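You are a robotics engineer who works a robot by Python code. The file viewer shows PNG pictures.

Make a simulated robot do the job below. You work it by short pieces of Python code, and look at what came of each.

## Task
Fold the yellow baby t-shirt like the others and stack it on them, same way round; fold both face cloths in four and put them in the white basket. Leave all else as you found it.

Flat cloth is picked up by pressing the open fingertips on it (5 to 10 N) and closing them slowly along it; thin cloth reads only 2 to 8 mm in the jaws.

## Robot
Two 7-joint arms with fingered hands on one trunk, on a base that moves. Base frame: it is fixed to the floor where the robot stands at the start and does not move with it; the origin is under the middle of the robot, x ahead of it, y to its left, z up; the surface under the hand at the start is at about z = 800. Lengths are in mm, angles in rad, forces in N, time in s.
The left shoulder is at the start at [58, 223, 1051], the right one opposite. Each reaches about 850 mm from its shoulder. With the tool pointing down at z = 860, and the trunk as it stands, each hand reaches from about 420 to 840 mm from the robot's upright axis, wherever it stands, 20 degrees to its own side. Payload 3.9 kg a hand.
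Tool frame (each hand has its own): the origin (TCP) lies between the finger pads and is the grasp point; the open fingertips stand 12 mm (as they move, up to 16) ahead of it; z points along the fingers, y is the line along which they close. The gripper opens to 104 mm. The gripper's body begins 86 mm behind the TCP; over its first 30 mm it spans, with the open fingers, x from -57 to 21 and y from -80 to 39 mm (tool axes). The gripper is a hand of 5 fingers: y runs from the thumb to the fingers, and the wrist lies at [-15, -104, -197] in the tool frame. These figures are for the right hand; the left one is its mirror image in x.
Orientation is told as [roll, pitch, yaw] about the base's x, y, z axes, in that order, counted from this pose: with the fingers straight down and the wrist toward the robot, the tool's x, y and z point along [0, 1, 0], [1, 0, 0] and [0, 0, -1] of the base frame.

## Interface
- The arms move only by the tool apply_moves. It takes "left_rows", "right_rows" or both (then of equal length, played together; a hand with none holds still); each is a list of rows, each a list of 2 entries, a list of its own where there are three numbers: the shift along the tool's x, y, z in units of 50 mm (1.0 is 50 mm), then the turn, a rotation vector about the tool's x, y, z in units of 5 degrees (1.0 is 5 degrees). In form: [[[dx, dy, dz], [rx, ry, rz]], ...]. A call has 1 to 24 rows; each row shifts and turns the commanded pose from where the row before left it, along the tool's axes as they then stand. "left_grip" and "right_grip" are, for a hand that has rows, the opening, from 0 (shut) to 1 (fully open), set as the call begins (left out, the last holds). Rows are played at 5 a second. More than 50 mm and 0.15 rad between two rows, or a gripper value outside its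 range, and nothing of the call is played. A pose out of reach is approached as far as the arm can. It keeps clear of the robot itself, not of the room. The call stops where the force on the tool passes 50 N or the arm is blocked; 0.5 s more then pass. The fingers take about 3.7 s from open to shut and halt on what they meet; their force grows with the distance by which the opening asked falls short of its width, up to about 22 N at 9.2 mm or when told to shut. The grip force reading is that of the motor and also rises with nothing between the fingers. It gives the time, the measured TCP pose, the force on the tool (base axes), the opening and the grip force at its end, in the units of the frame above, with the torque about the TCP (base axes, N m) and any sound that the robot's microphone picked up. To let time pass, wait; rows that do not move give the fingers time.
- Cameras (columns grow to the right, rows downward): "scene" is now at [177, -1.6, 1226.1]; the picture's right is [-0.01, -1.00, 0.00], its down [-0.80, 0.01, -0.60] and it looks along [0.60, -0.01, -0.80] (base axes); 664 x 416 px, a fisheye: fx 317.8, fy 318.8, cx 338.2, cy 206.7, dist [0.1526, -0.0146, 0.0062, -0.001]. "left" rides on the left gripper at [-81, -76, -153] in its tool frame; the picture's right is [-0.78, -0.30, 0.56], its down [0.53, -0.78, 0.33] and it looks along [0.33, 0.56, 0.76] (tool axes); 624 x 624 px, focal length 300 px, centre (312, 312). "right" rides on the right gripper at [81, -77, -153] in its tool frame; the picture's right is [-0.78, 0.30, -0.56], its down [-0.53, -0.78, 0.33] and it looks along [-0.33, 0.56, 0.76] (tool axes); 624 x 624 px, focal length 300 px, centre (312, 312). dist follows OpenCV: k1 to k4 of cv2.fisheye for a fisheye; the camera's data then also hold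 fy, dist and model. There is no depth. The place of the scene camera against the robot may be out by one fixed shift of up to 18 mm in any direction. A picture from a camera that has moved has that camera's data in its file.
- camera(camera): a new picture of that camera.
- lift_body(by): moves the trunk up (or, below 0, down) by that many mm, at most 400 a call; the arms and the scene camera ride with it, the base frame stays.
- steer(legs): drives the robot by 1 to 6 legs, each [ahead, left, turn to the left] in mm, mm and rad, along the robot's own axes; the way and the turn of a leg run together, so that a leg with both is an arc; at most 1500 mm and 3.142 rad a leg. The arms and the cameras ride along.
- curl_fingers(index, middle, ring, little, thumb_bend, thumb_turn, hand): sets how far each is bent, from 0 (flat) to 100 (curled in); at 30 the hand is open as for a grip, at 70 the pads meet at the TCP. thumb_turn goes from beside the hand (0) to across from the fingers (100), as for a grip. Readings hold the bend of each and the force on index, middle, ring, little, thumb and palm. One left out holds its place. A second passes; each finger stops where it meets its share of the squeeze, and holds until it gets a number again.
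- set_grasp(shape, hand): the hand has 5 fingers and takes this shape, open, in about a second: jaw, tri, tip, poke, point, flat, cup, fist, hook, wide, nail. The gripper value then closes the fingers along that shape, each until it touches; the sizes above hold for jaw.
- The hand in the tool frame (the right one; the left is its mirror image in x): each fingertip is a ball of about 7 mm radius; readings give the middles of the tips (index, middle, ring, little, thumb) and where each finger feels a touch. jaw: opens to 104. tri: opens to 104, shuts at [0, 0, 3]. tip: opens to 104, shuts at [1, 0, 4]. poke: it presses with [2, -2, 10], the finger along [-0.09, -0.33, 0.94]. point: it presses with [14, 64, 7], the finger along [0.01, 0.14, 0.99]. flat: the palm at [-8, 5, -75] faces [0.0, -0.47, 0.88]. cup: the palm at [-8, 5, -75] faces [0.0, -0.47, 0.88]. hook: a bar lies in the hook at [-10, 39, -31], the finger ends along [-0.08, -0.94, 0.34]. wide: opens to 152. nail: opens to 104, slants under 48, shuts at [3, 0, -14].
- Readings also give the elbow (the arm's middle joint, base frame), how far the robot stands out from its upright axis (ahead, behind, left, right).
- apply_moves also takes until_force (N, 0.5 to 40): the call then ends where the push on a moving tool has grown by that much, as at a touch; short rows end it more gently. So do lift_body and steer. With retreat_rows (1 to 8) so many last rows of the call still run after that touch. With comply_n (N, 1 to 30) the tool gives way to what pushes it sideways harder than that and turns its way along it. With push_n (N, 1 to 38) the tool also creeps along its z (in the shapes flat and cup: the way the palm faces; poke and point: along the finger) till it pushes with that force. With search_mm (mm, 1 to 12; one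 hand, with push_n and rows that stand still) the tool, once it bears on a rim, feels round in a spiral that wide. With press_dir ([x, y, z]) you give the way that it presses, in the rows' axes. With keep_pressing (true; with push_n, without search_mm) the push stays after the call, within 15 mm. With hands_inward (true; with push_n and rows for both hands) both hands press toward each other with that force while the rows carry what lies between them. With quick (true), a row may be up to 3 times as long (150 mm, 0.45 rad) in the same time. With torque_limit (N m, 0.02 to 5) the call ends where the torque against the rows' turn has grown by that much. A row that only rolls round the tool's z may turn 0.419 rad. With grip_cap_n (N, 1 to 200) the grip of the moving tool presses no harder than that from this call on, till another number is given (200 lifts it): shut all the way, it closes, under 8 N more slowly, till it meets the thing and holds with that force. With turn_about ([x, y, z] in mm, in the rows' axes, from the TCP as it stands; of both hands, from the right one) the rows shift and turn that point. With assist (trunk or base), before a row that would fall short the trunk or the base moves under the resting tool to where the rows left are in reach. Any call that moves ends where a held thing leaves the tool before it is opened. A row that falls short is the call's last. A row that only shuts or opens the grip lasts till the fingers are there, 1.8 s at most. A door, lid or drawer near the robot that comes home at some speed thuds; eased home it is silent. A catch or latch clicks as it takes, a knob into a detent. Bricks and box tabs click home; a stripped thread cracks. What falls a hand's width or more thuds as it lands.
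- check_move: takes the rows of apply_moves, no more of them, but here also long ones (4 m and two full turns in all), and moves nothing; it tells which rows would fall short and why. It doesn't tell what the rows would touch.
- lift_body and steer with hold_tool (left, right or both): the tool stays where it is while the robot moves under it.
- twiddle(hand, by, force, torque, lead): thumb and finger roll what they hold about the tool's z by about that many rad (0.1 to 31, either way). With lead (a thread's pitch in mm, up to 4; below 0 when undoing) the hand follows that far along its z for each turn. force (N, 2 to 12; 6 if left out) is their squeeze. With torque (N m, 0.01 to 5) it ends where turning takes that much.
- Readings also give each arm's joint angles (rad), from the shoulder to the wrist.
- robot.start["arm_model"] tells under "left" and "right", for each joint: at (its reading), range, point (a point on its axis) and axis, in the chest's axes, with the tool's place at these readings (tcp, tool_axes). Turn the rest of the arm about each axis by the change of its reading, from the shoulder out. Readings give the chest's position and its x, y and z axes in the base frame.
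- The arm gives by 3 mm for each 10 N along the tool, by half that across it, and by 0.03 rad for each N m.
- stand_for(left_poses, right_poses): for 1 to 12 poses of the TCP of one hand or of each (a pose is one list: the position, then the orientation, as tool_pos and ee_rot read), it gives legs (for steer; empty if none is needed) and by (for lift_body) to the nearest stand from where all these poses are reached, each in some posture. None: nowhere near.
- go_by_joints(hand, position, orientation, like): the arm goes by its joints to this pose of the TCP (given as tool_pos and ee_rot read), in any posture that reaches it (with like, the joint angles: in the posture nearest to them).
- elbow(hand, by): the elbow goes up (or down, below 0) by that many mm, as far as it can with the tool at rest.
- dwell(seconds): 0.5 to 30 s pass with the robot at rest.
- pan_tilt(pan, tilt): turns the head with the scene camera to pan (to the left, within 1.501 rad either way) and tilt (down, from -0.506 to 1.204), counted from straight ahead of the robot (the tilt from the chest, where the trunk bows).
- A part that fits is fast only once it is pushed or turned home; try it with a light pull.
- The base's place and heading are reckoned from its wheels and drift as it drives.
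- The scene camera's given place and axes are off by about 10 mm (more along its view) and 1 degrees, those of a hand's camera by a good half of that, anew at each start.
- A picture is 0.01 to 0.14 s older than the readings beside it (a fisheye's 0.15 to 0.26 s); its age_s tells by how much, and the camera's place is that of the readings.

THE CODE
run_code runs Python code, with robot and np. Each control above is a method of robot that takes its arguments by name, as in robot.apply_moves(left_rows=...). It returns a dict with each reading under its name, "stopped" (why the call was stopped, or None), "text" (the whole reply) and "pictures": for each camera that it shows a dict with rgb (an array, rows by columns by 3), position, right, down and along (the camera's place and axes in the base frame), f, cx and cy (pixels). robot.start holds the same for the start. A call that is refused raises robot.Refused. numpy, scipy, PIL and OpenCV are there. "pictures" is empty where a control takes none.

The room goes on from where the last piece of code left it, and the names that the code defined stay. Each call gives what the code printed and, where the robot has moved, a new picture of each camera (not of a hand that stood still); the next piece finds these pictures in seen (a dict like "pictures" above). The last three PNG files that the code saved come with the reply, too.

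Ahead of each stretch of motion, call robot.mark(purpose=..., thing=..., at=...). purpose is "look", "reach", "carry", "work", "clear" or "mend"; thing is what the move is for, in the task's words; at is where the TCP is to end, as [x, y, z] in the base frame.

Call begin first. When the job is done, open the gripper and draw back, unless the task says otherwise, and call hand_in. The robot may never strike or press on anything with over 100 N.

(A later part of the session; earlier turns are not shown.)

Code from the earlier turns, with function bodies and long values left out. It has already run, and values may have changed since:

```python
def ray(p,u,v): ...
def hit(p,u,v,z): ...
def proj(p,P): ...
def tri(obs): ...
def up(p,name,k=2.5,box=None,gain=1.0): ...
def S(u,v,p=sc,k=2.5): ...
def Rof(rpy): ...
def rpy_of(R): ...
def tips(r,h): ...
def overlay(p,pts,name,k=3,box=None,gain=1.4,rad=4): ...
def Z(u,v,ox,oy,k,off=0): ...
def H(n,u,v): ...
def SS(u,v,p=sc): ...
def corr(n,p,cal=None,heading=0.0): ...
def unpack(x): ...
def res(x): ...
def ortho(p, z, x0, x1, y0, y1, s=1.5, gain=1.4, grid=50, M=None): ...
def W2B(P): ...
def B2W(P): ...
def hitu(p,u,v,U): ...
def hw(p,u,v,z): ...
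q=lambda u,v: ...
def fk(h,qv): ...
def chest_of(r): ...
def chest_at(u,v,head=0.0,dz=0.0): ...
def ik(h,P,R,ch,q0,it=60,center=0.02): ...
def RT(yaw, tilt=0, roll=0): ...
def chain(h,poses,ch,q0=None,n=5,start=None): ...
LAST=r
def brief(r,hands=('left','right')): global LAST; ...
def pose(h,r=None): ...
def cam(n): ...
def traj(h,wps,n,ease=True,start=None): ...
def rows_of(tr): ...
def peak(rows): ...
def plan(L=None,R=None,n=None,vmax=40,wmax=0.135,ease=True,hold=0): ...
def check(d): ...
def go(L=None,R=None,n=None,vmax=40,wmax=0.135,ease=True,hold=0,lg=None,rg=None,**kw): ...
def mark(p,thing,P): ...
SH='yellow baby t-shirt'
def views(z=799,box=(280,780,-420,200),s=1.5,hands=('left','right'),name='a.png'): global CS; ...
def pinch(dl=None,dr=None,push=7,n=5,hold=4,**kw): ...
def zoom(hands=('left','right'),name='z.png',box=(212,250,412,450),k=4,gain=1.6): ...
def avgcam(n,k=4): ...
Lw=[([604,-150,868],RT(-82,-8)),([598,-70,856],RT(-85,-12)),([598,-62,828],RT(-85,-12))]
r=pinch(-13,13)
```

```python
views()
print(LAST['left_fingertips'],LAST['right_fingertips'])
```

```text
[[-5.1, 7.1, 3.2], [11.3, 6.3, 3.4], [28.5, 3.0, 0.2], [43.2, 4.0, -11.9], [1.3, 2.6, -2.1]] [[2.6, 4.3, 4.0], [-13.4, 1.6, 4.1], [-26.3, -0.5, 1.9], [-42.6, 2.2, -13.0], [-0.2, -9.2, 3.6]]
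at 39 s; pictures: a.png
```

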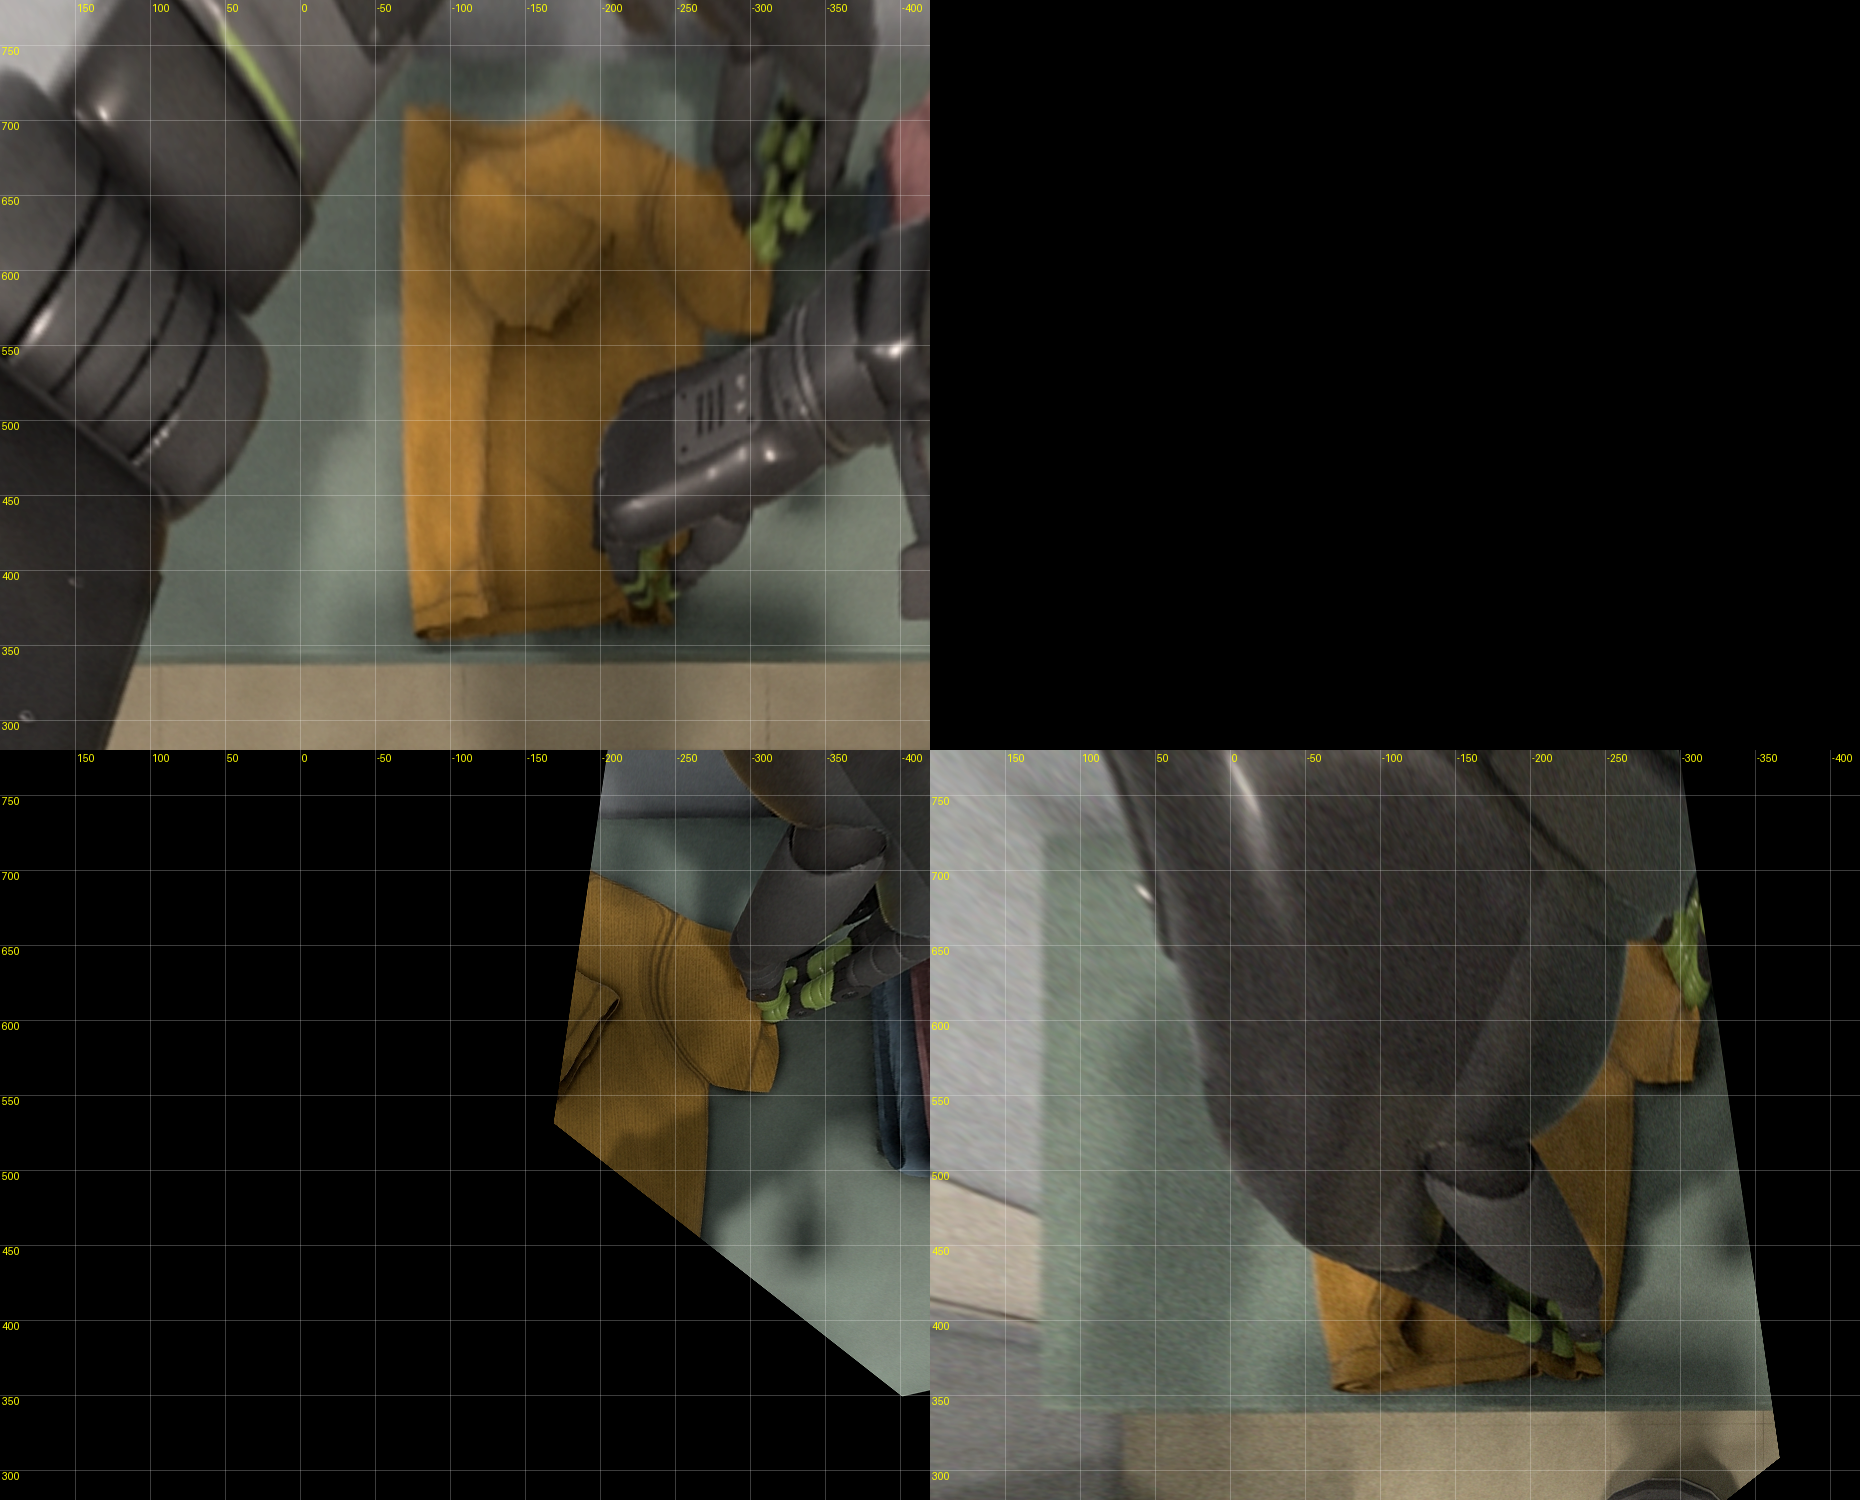

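```python
mark('work',SH,[380,-212,858])
r=go([([607,-283,848],RT(-88,4)),([608,-235,880],RT(-86,10)),([608,-198,883],RT(-84,15))],[([380,-236,838],RT(90,-6)),([380,-226,856],RT(90,-15)),([380,-212,859],RT(90,-22))],n=10)
views(); zoom(box=(162,200,462,500),k=3)
```

```text
t 41.9 stopped: None {}
  left W [ 607.5 -196.7  879.1] z [0.03, -0.25, -0.97] y [0.11, -0.96, 0.25] F [ 0.5  0.  -0.5] w 3.2 gf 21.9 ff [0.0, 0.0, 0.1, 0.0, 0.0, 0.0] elb [370. 127. 959.] q [1.403, 0.347, -0.962, 1.222, 1.698, -1.223, -0.775]
  right W [ 379.7 -212.1  855.2] z [-0.01, -0.38, -0.93] y [0.0, 0.93, -0.38] F [ 0.3 -0.2  0.3] w 0.0 gf 22.0 ff [0.0, 0.1, 0.0, 0.1, 0.1, 0.1] elb [ 370. -520.  979.] q [1.48, 0.382, -1.201, 2.011, 1.466, -1.655, -0.002]
at 44 s; pictures: scene, right, left, a.png, z.png
```

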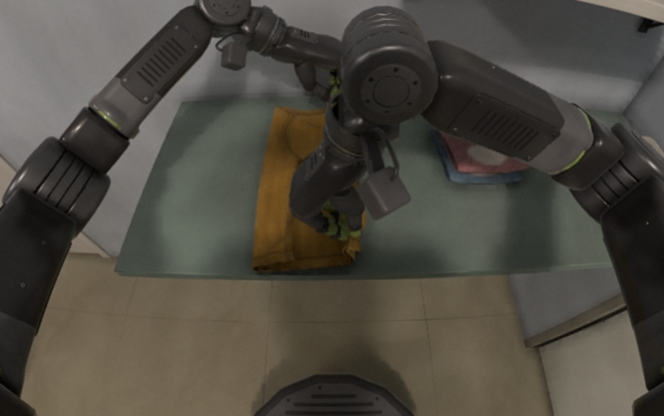

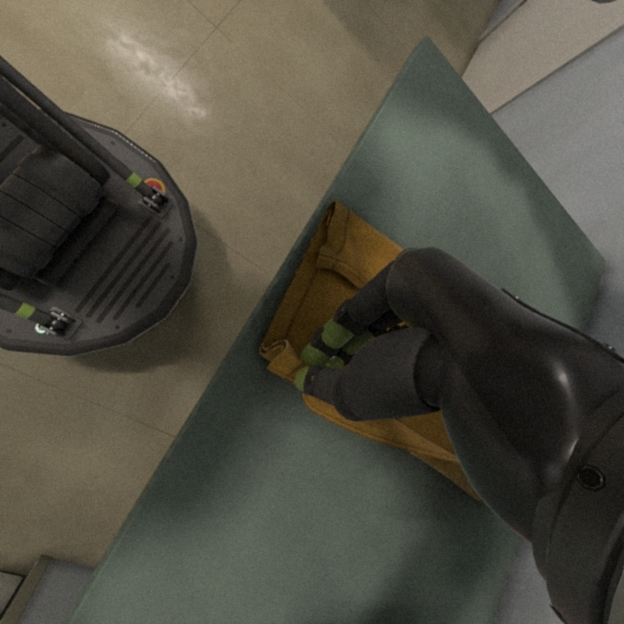

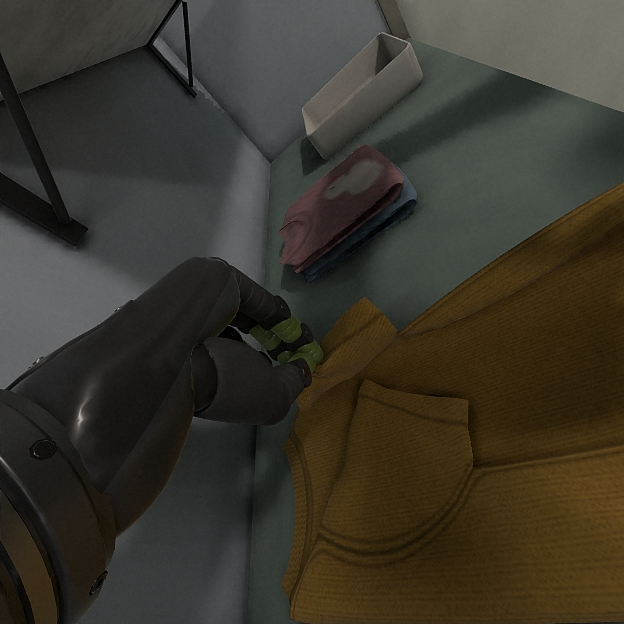

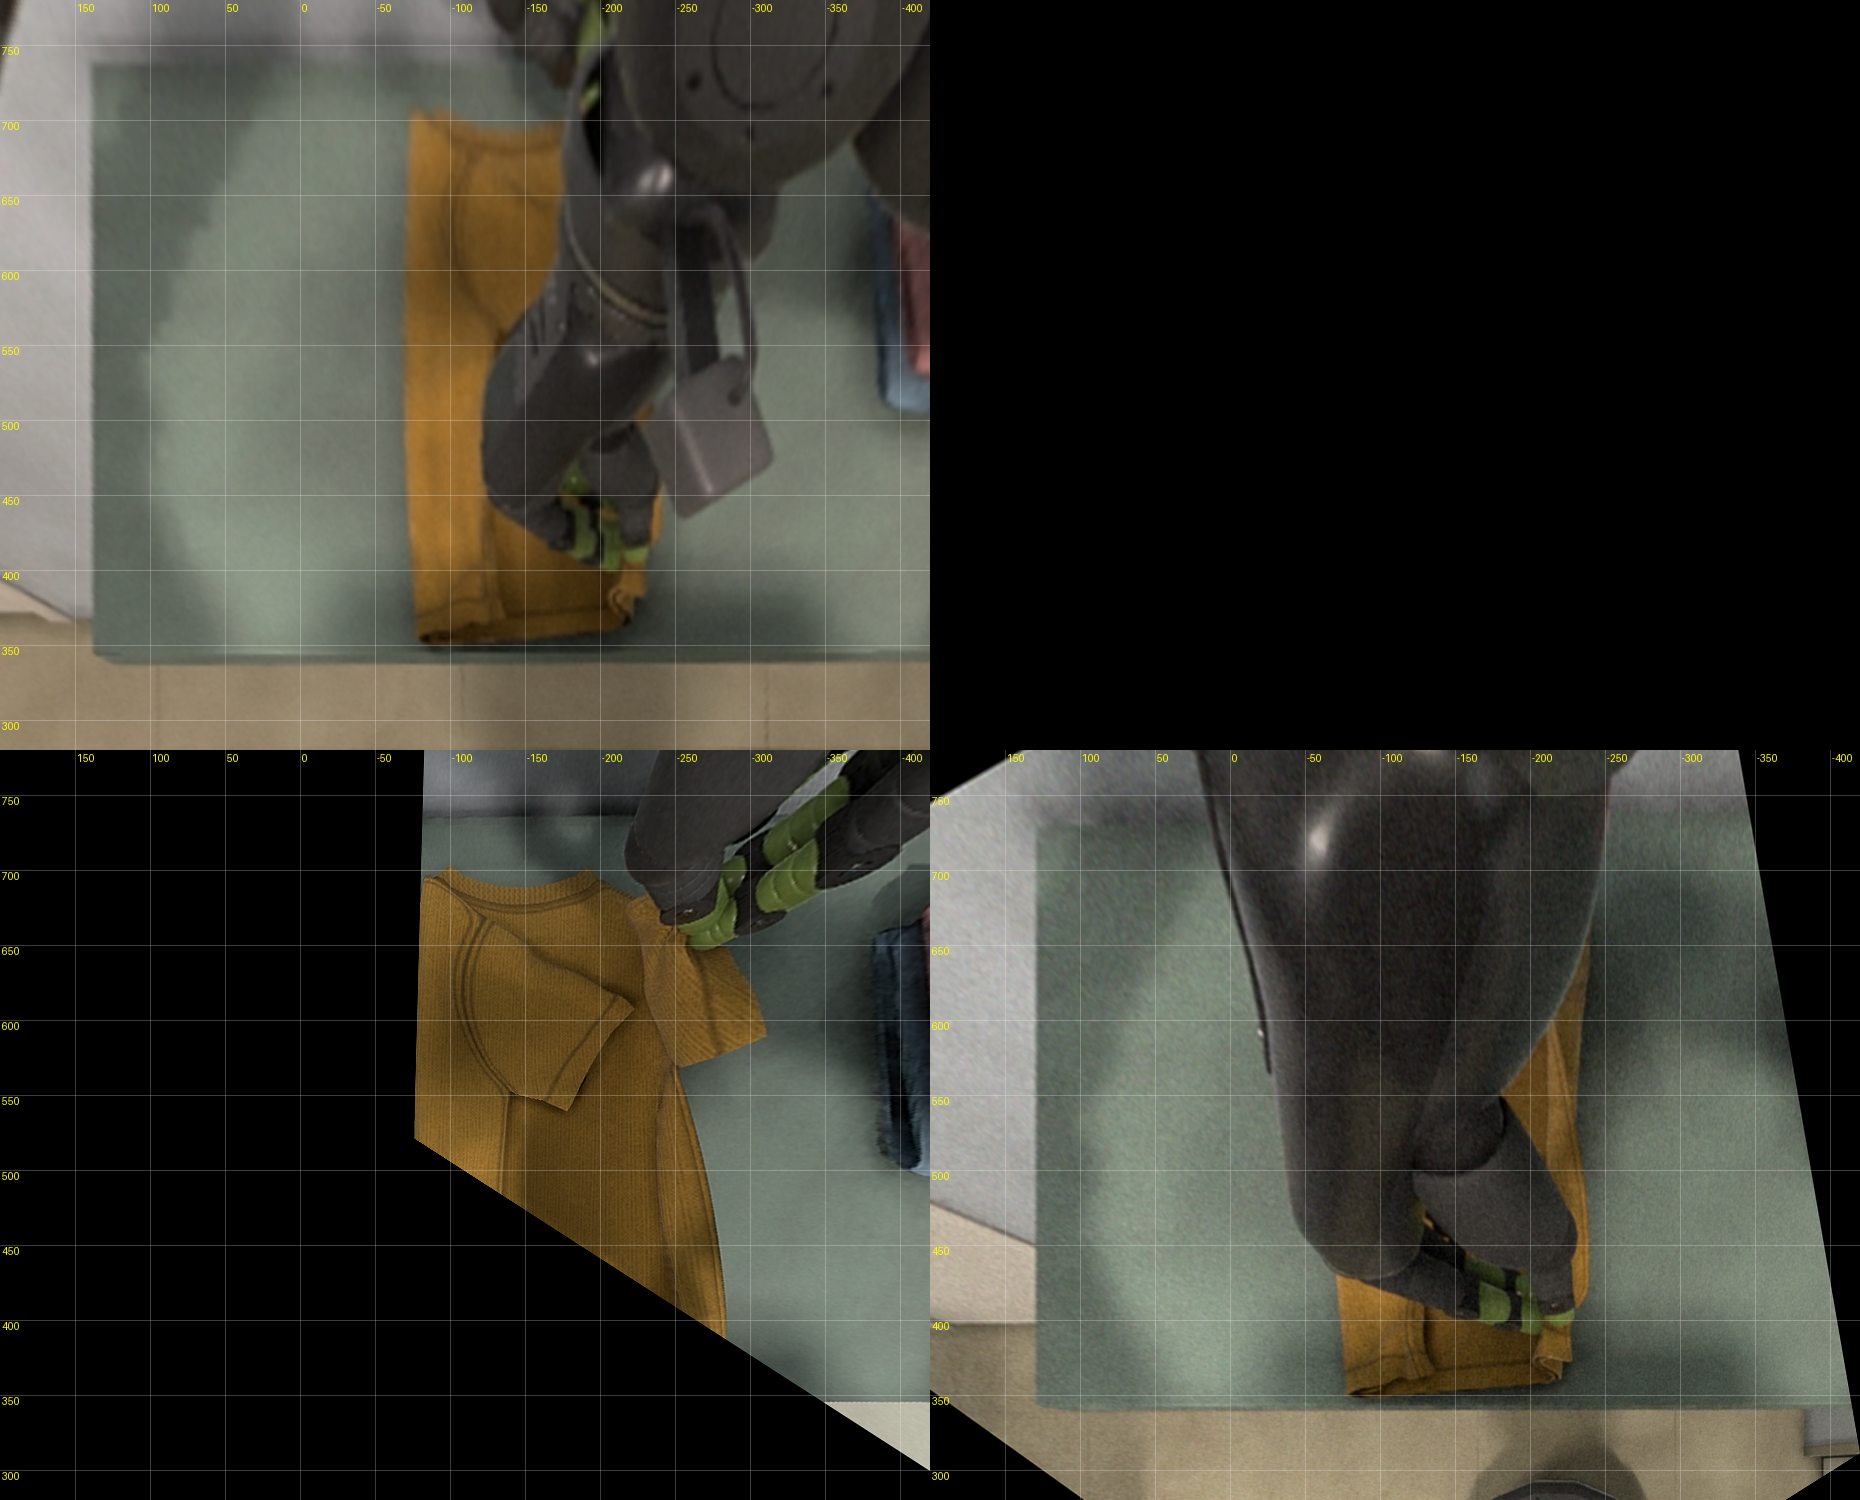

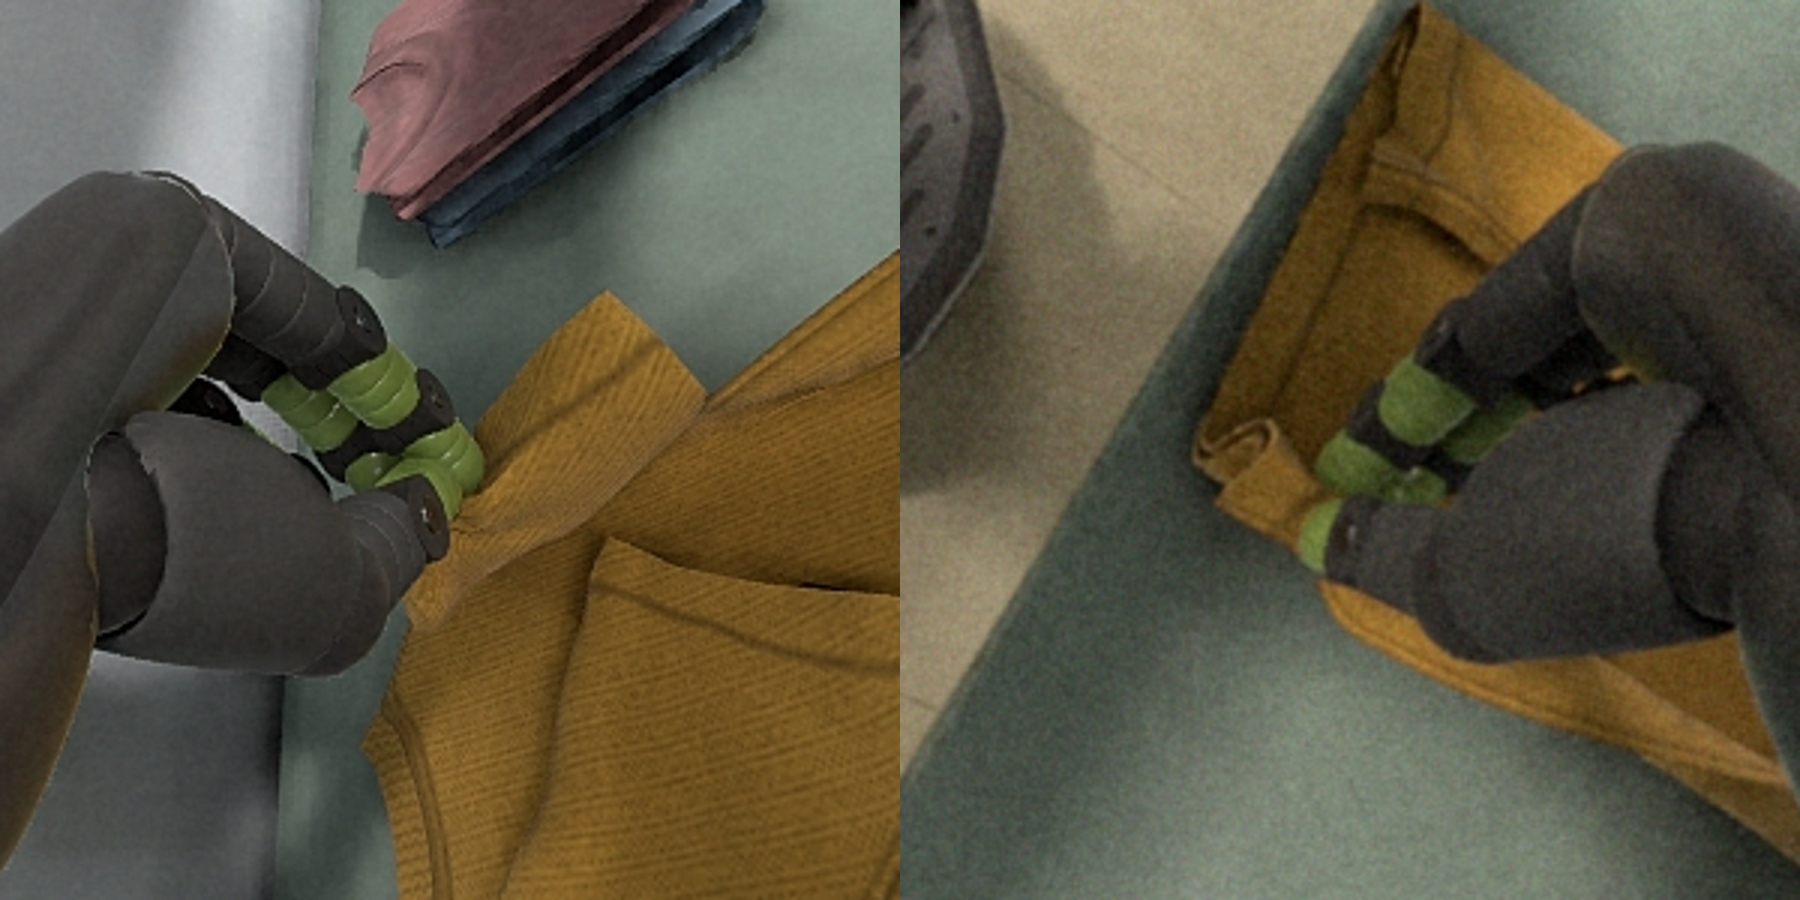

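```python
mark('work',SH,[377,-186,827])
r=go([([611,-162,862],RT(-83,24)),([612,-141,833],RT(-82,32))],[([378,-196,846],RT(90,-30)),([377,-186,827],RT(90,-36))],n=7)
views(); zoom(box=(162,200,462,500),k=3)
```

```text
t 45.6 stopped: None {}
  left W [ 612.  -140.3  832.7] z [0.07, -0.52, -0.85] y [0.12, -0.84, 0.53] F [ 0.5 -0.3 -0.1] w 3.2 gf 21.6 ff [0.1, 0.0, 0.1, 0.1, 0.1, 0.0] elb [323. 167. 891.] q [1.129, 0.469, -0.749, 1.229, 1.906, -1.136, -1.108]
  right W [ 377.5 -185.7  827. ] z [0.0, -0.59, -0.81] y [-0.0, 0.81, -0.59] F [ 0.5 -0.3  0.6] w 0.0 gf 21.8 ff [0.0, 0.0, 0.0, 0.1, 0.0, 0.0] elb [ 391. -455. 1002.] q [1.583, 0.183, -1.414, 1.85, 1.45, -1.714, 0.07]
at 46 s; pictures: scene, right, left, a.png, z.png
```

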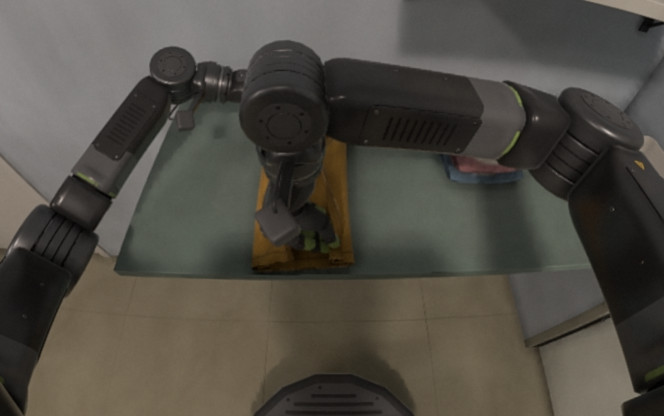

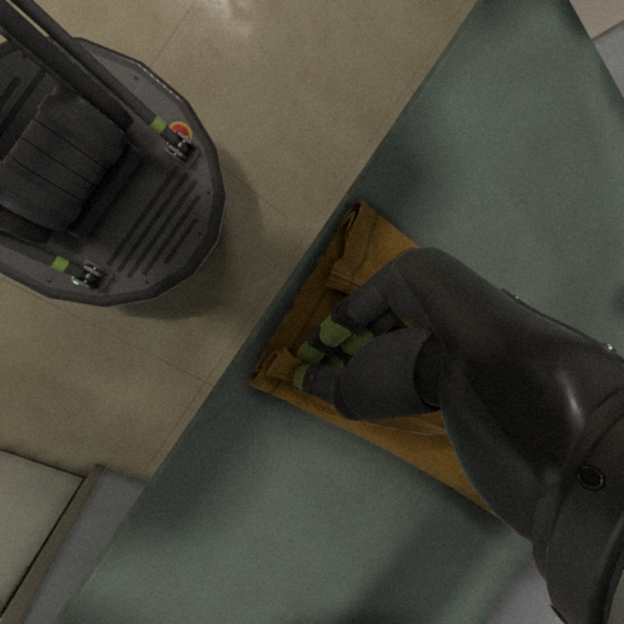

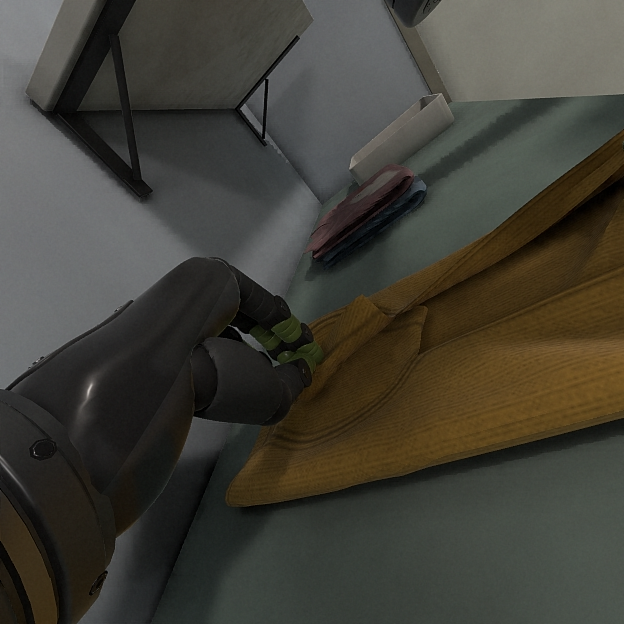

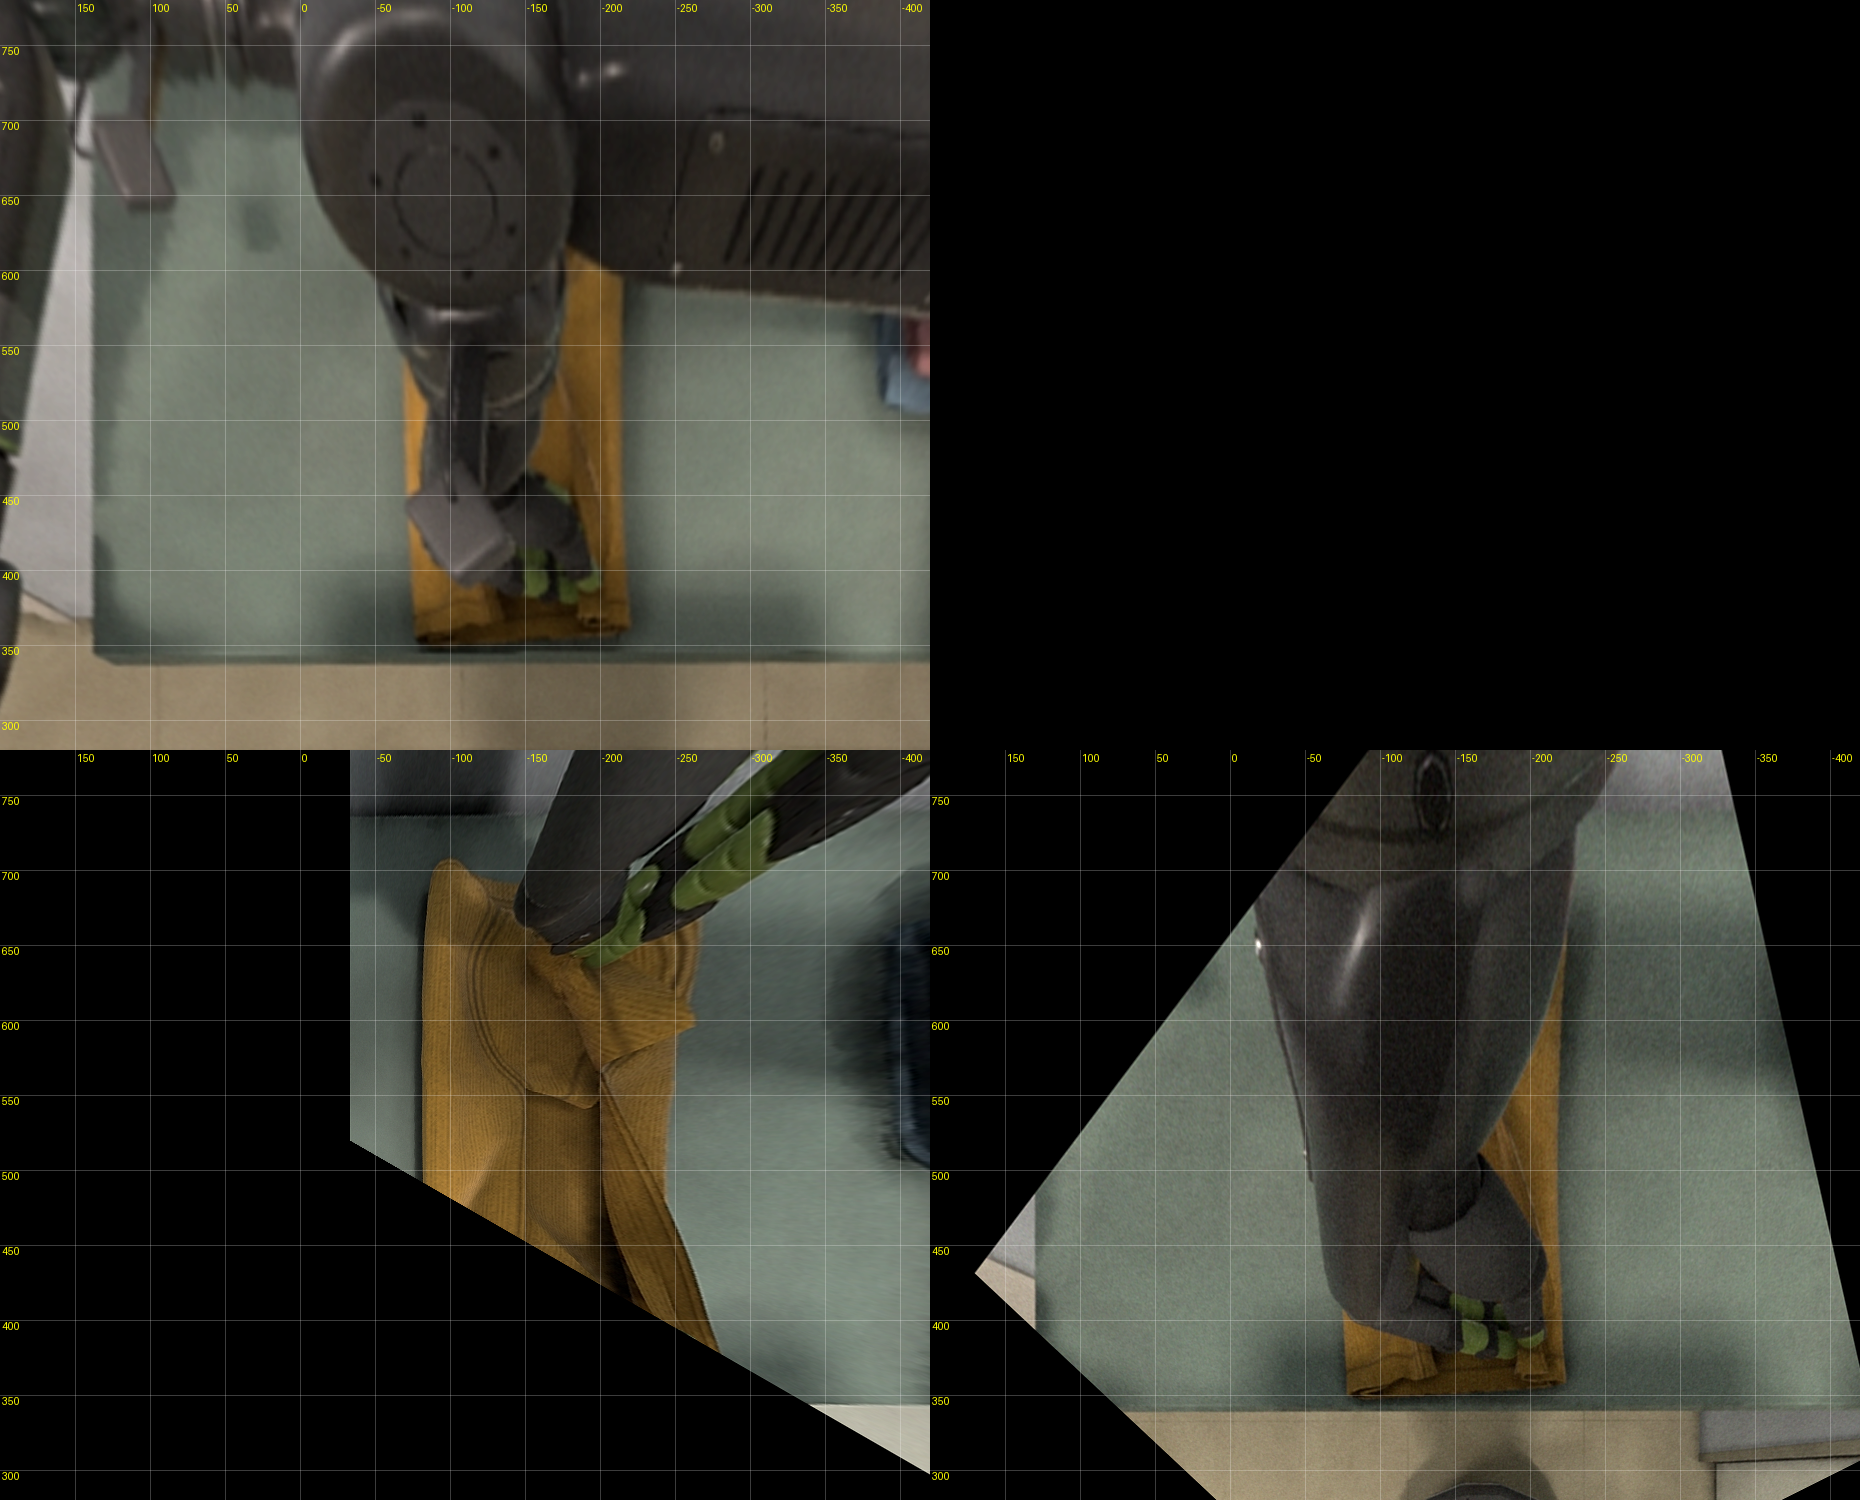

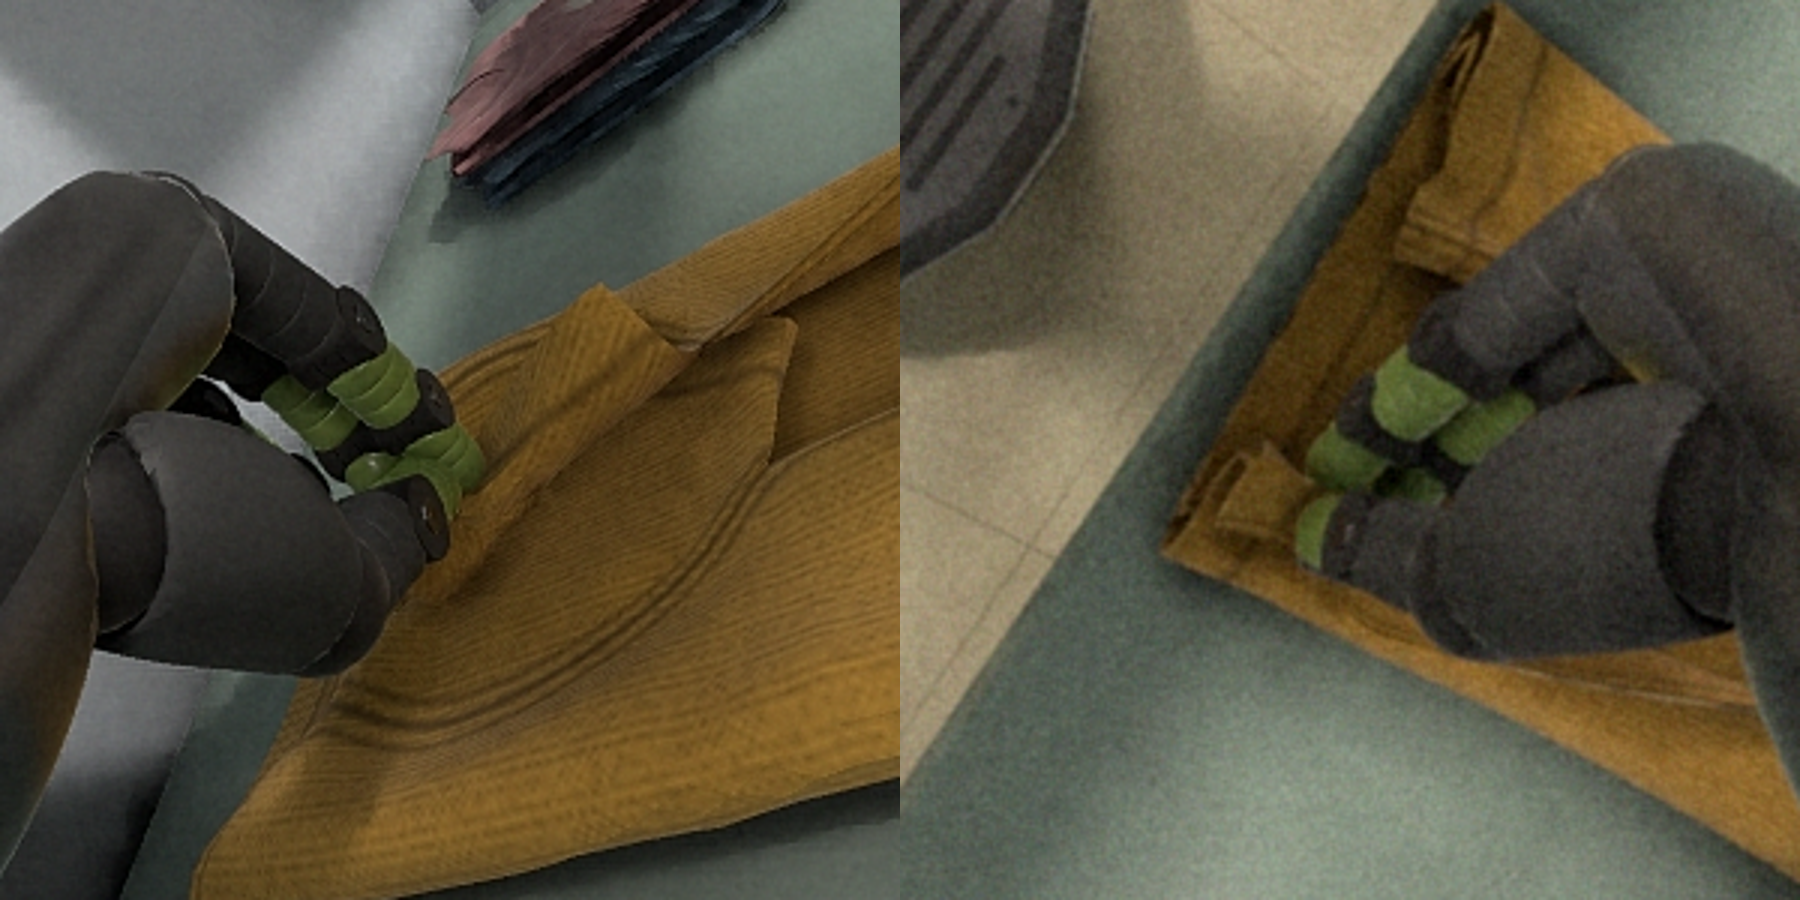

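```python
mark('clear',SH,[380,-188,845])
r=go([([612,-138,839],RT(-82,30))],[([377,-183,834],RT(90,-34))],n=4,lg=30,rg=30,ease=False)
r=go([([604,-150,856],RT(-84,12)),([595,-180,858],RT(-86,-10))],[([379,-182,847],RT(90,-15)),([382,-190,848],RT(90,8))],vmax=30)
views(); zoom(box=(162,200,462,500),k=3)
```

```text
t 46.8 stopped: None {}
  left W [ 612.4 -138.7  839.4] z [0.07, -0.49, -0.87] y [0.12, -0.86, 0.5] F [ 0.4  0.1 -0.3] w 27.5 gf 0.0 ff [0.0, 0.1, 0.2, 0.0, 0.0, 0.0] elb [327. 169. 898.] q [1.157, 0.476, -0.766, 1.241, 1.88, -1.147, -1.066]
  right W [ 377.1 -183.4  834.4] z [0.0, -0.56, -0.83] y [-0.0, 0.83, -0.56] F [ 0.1 -0.5  0.6] w 30.7 gf 0.1 ff [0.0, 0.1, 0.0, 0.0, 0.0, 0.0] elb [ 391. -458. 1004.] q [1.587, 0.19, -1.391, 1.859, 1.463, -1.709, 0.068]
t 48.7 stopped: None {}
  left W [ 595.3 -180.5  857.7] z [-0.01, 0.18, -0.98] y [0.07, -0.98, -0.18] F [ 0.7 -0.1  0.2] w 27.5 gf 0.1 ff [0.0, 0.0, 0.1, 0.0, 0.0, 0.1] elb [ 388.   91. 1002.] q [1.555, 0.241, -1.152, 1.14, 1.531, -1.457, -0.658]
  right W [ 381.8 -190.3  848.5] z [0.01, 0.14, -0.99] y [0.0, 0.99, 0.14] F [0.  0.  0.7] w 30.7 gf 0.0 ff [0.0, 0.0, 0.0, 0.0, 0.0, 0.0] elb [ 312. -596.  929.] q [1.237, 0.635, -1.072, 2.142, 1.475, -1.157, -0.22]
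at 49 s; pictures: scene, right, left, a.png, z.png
```

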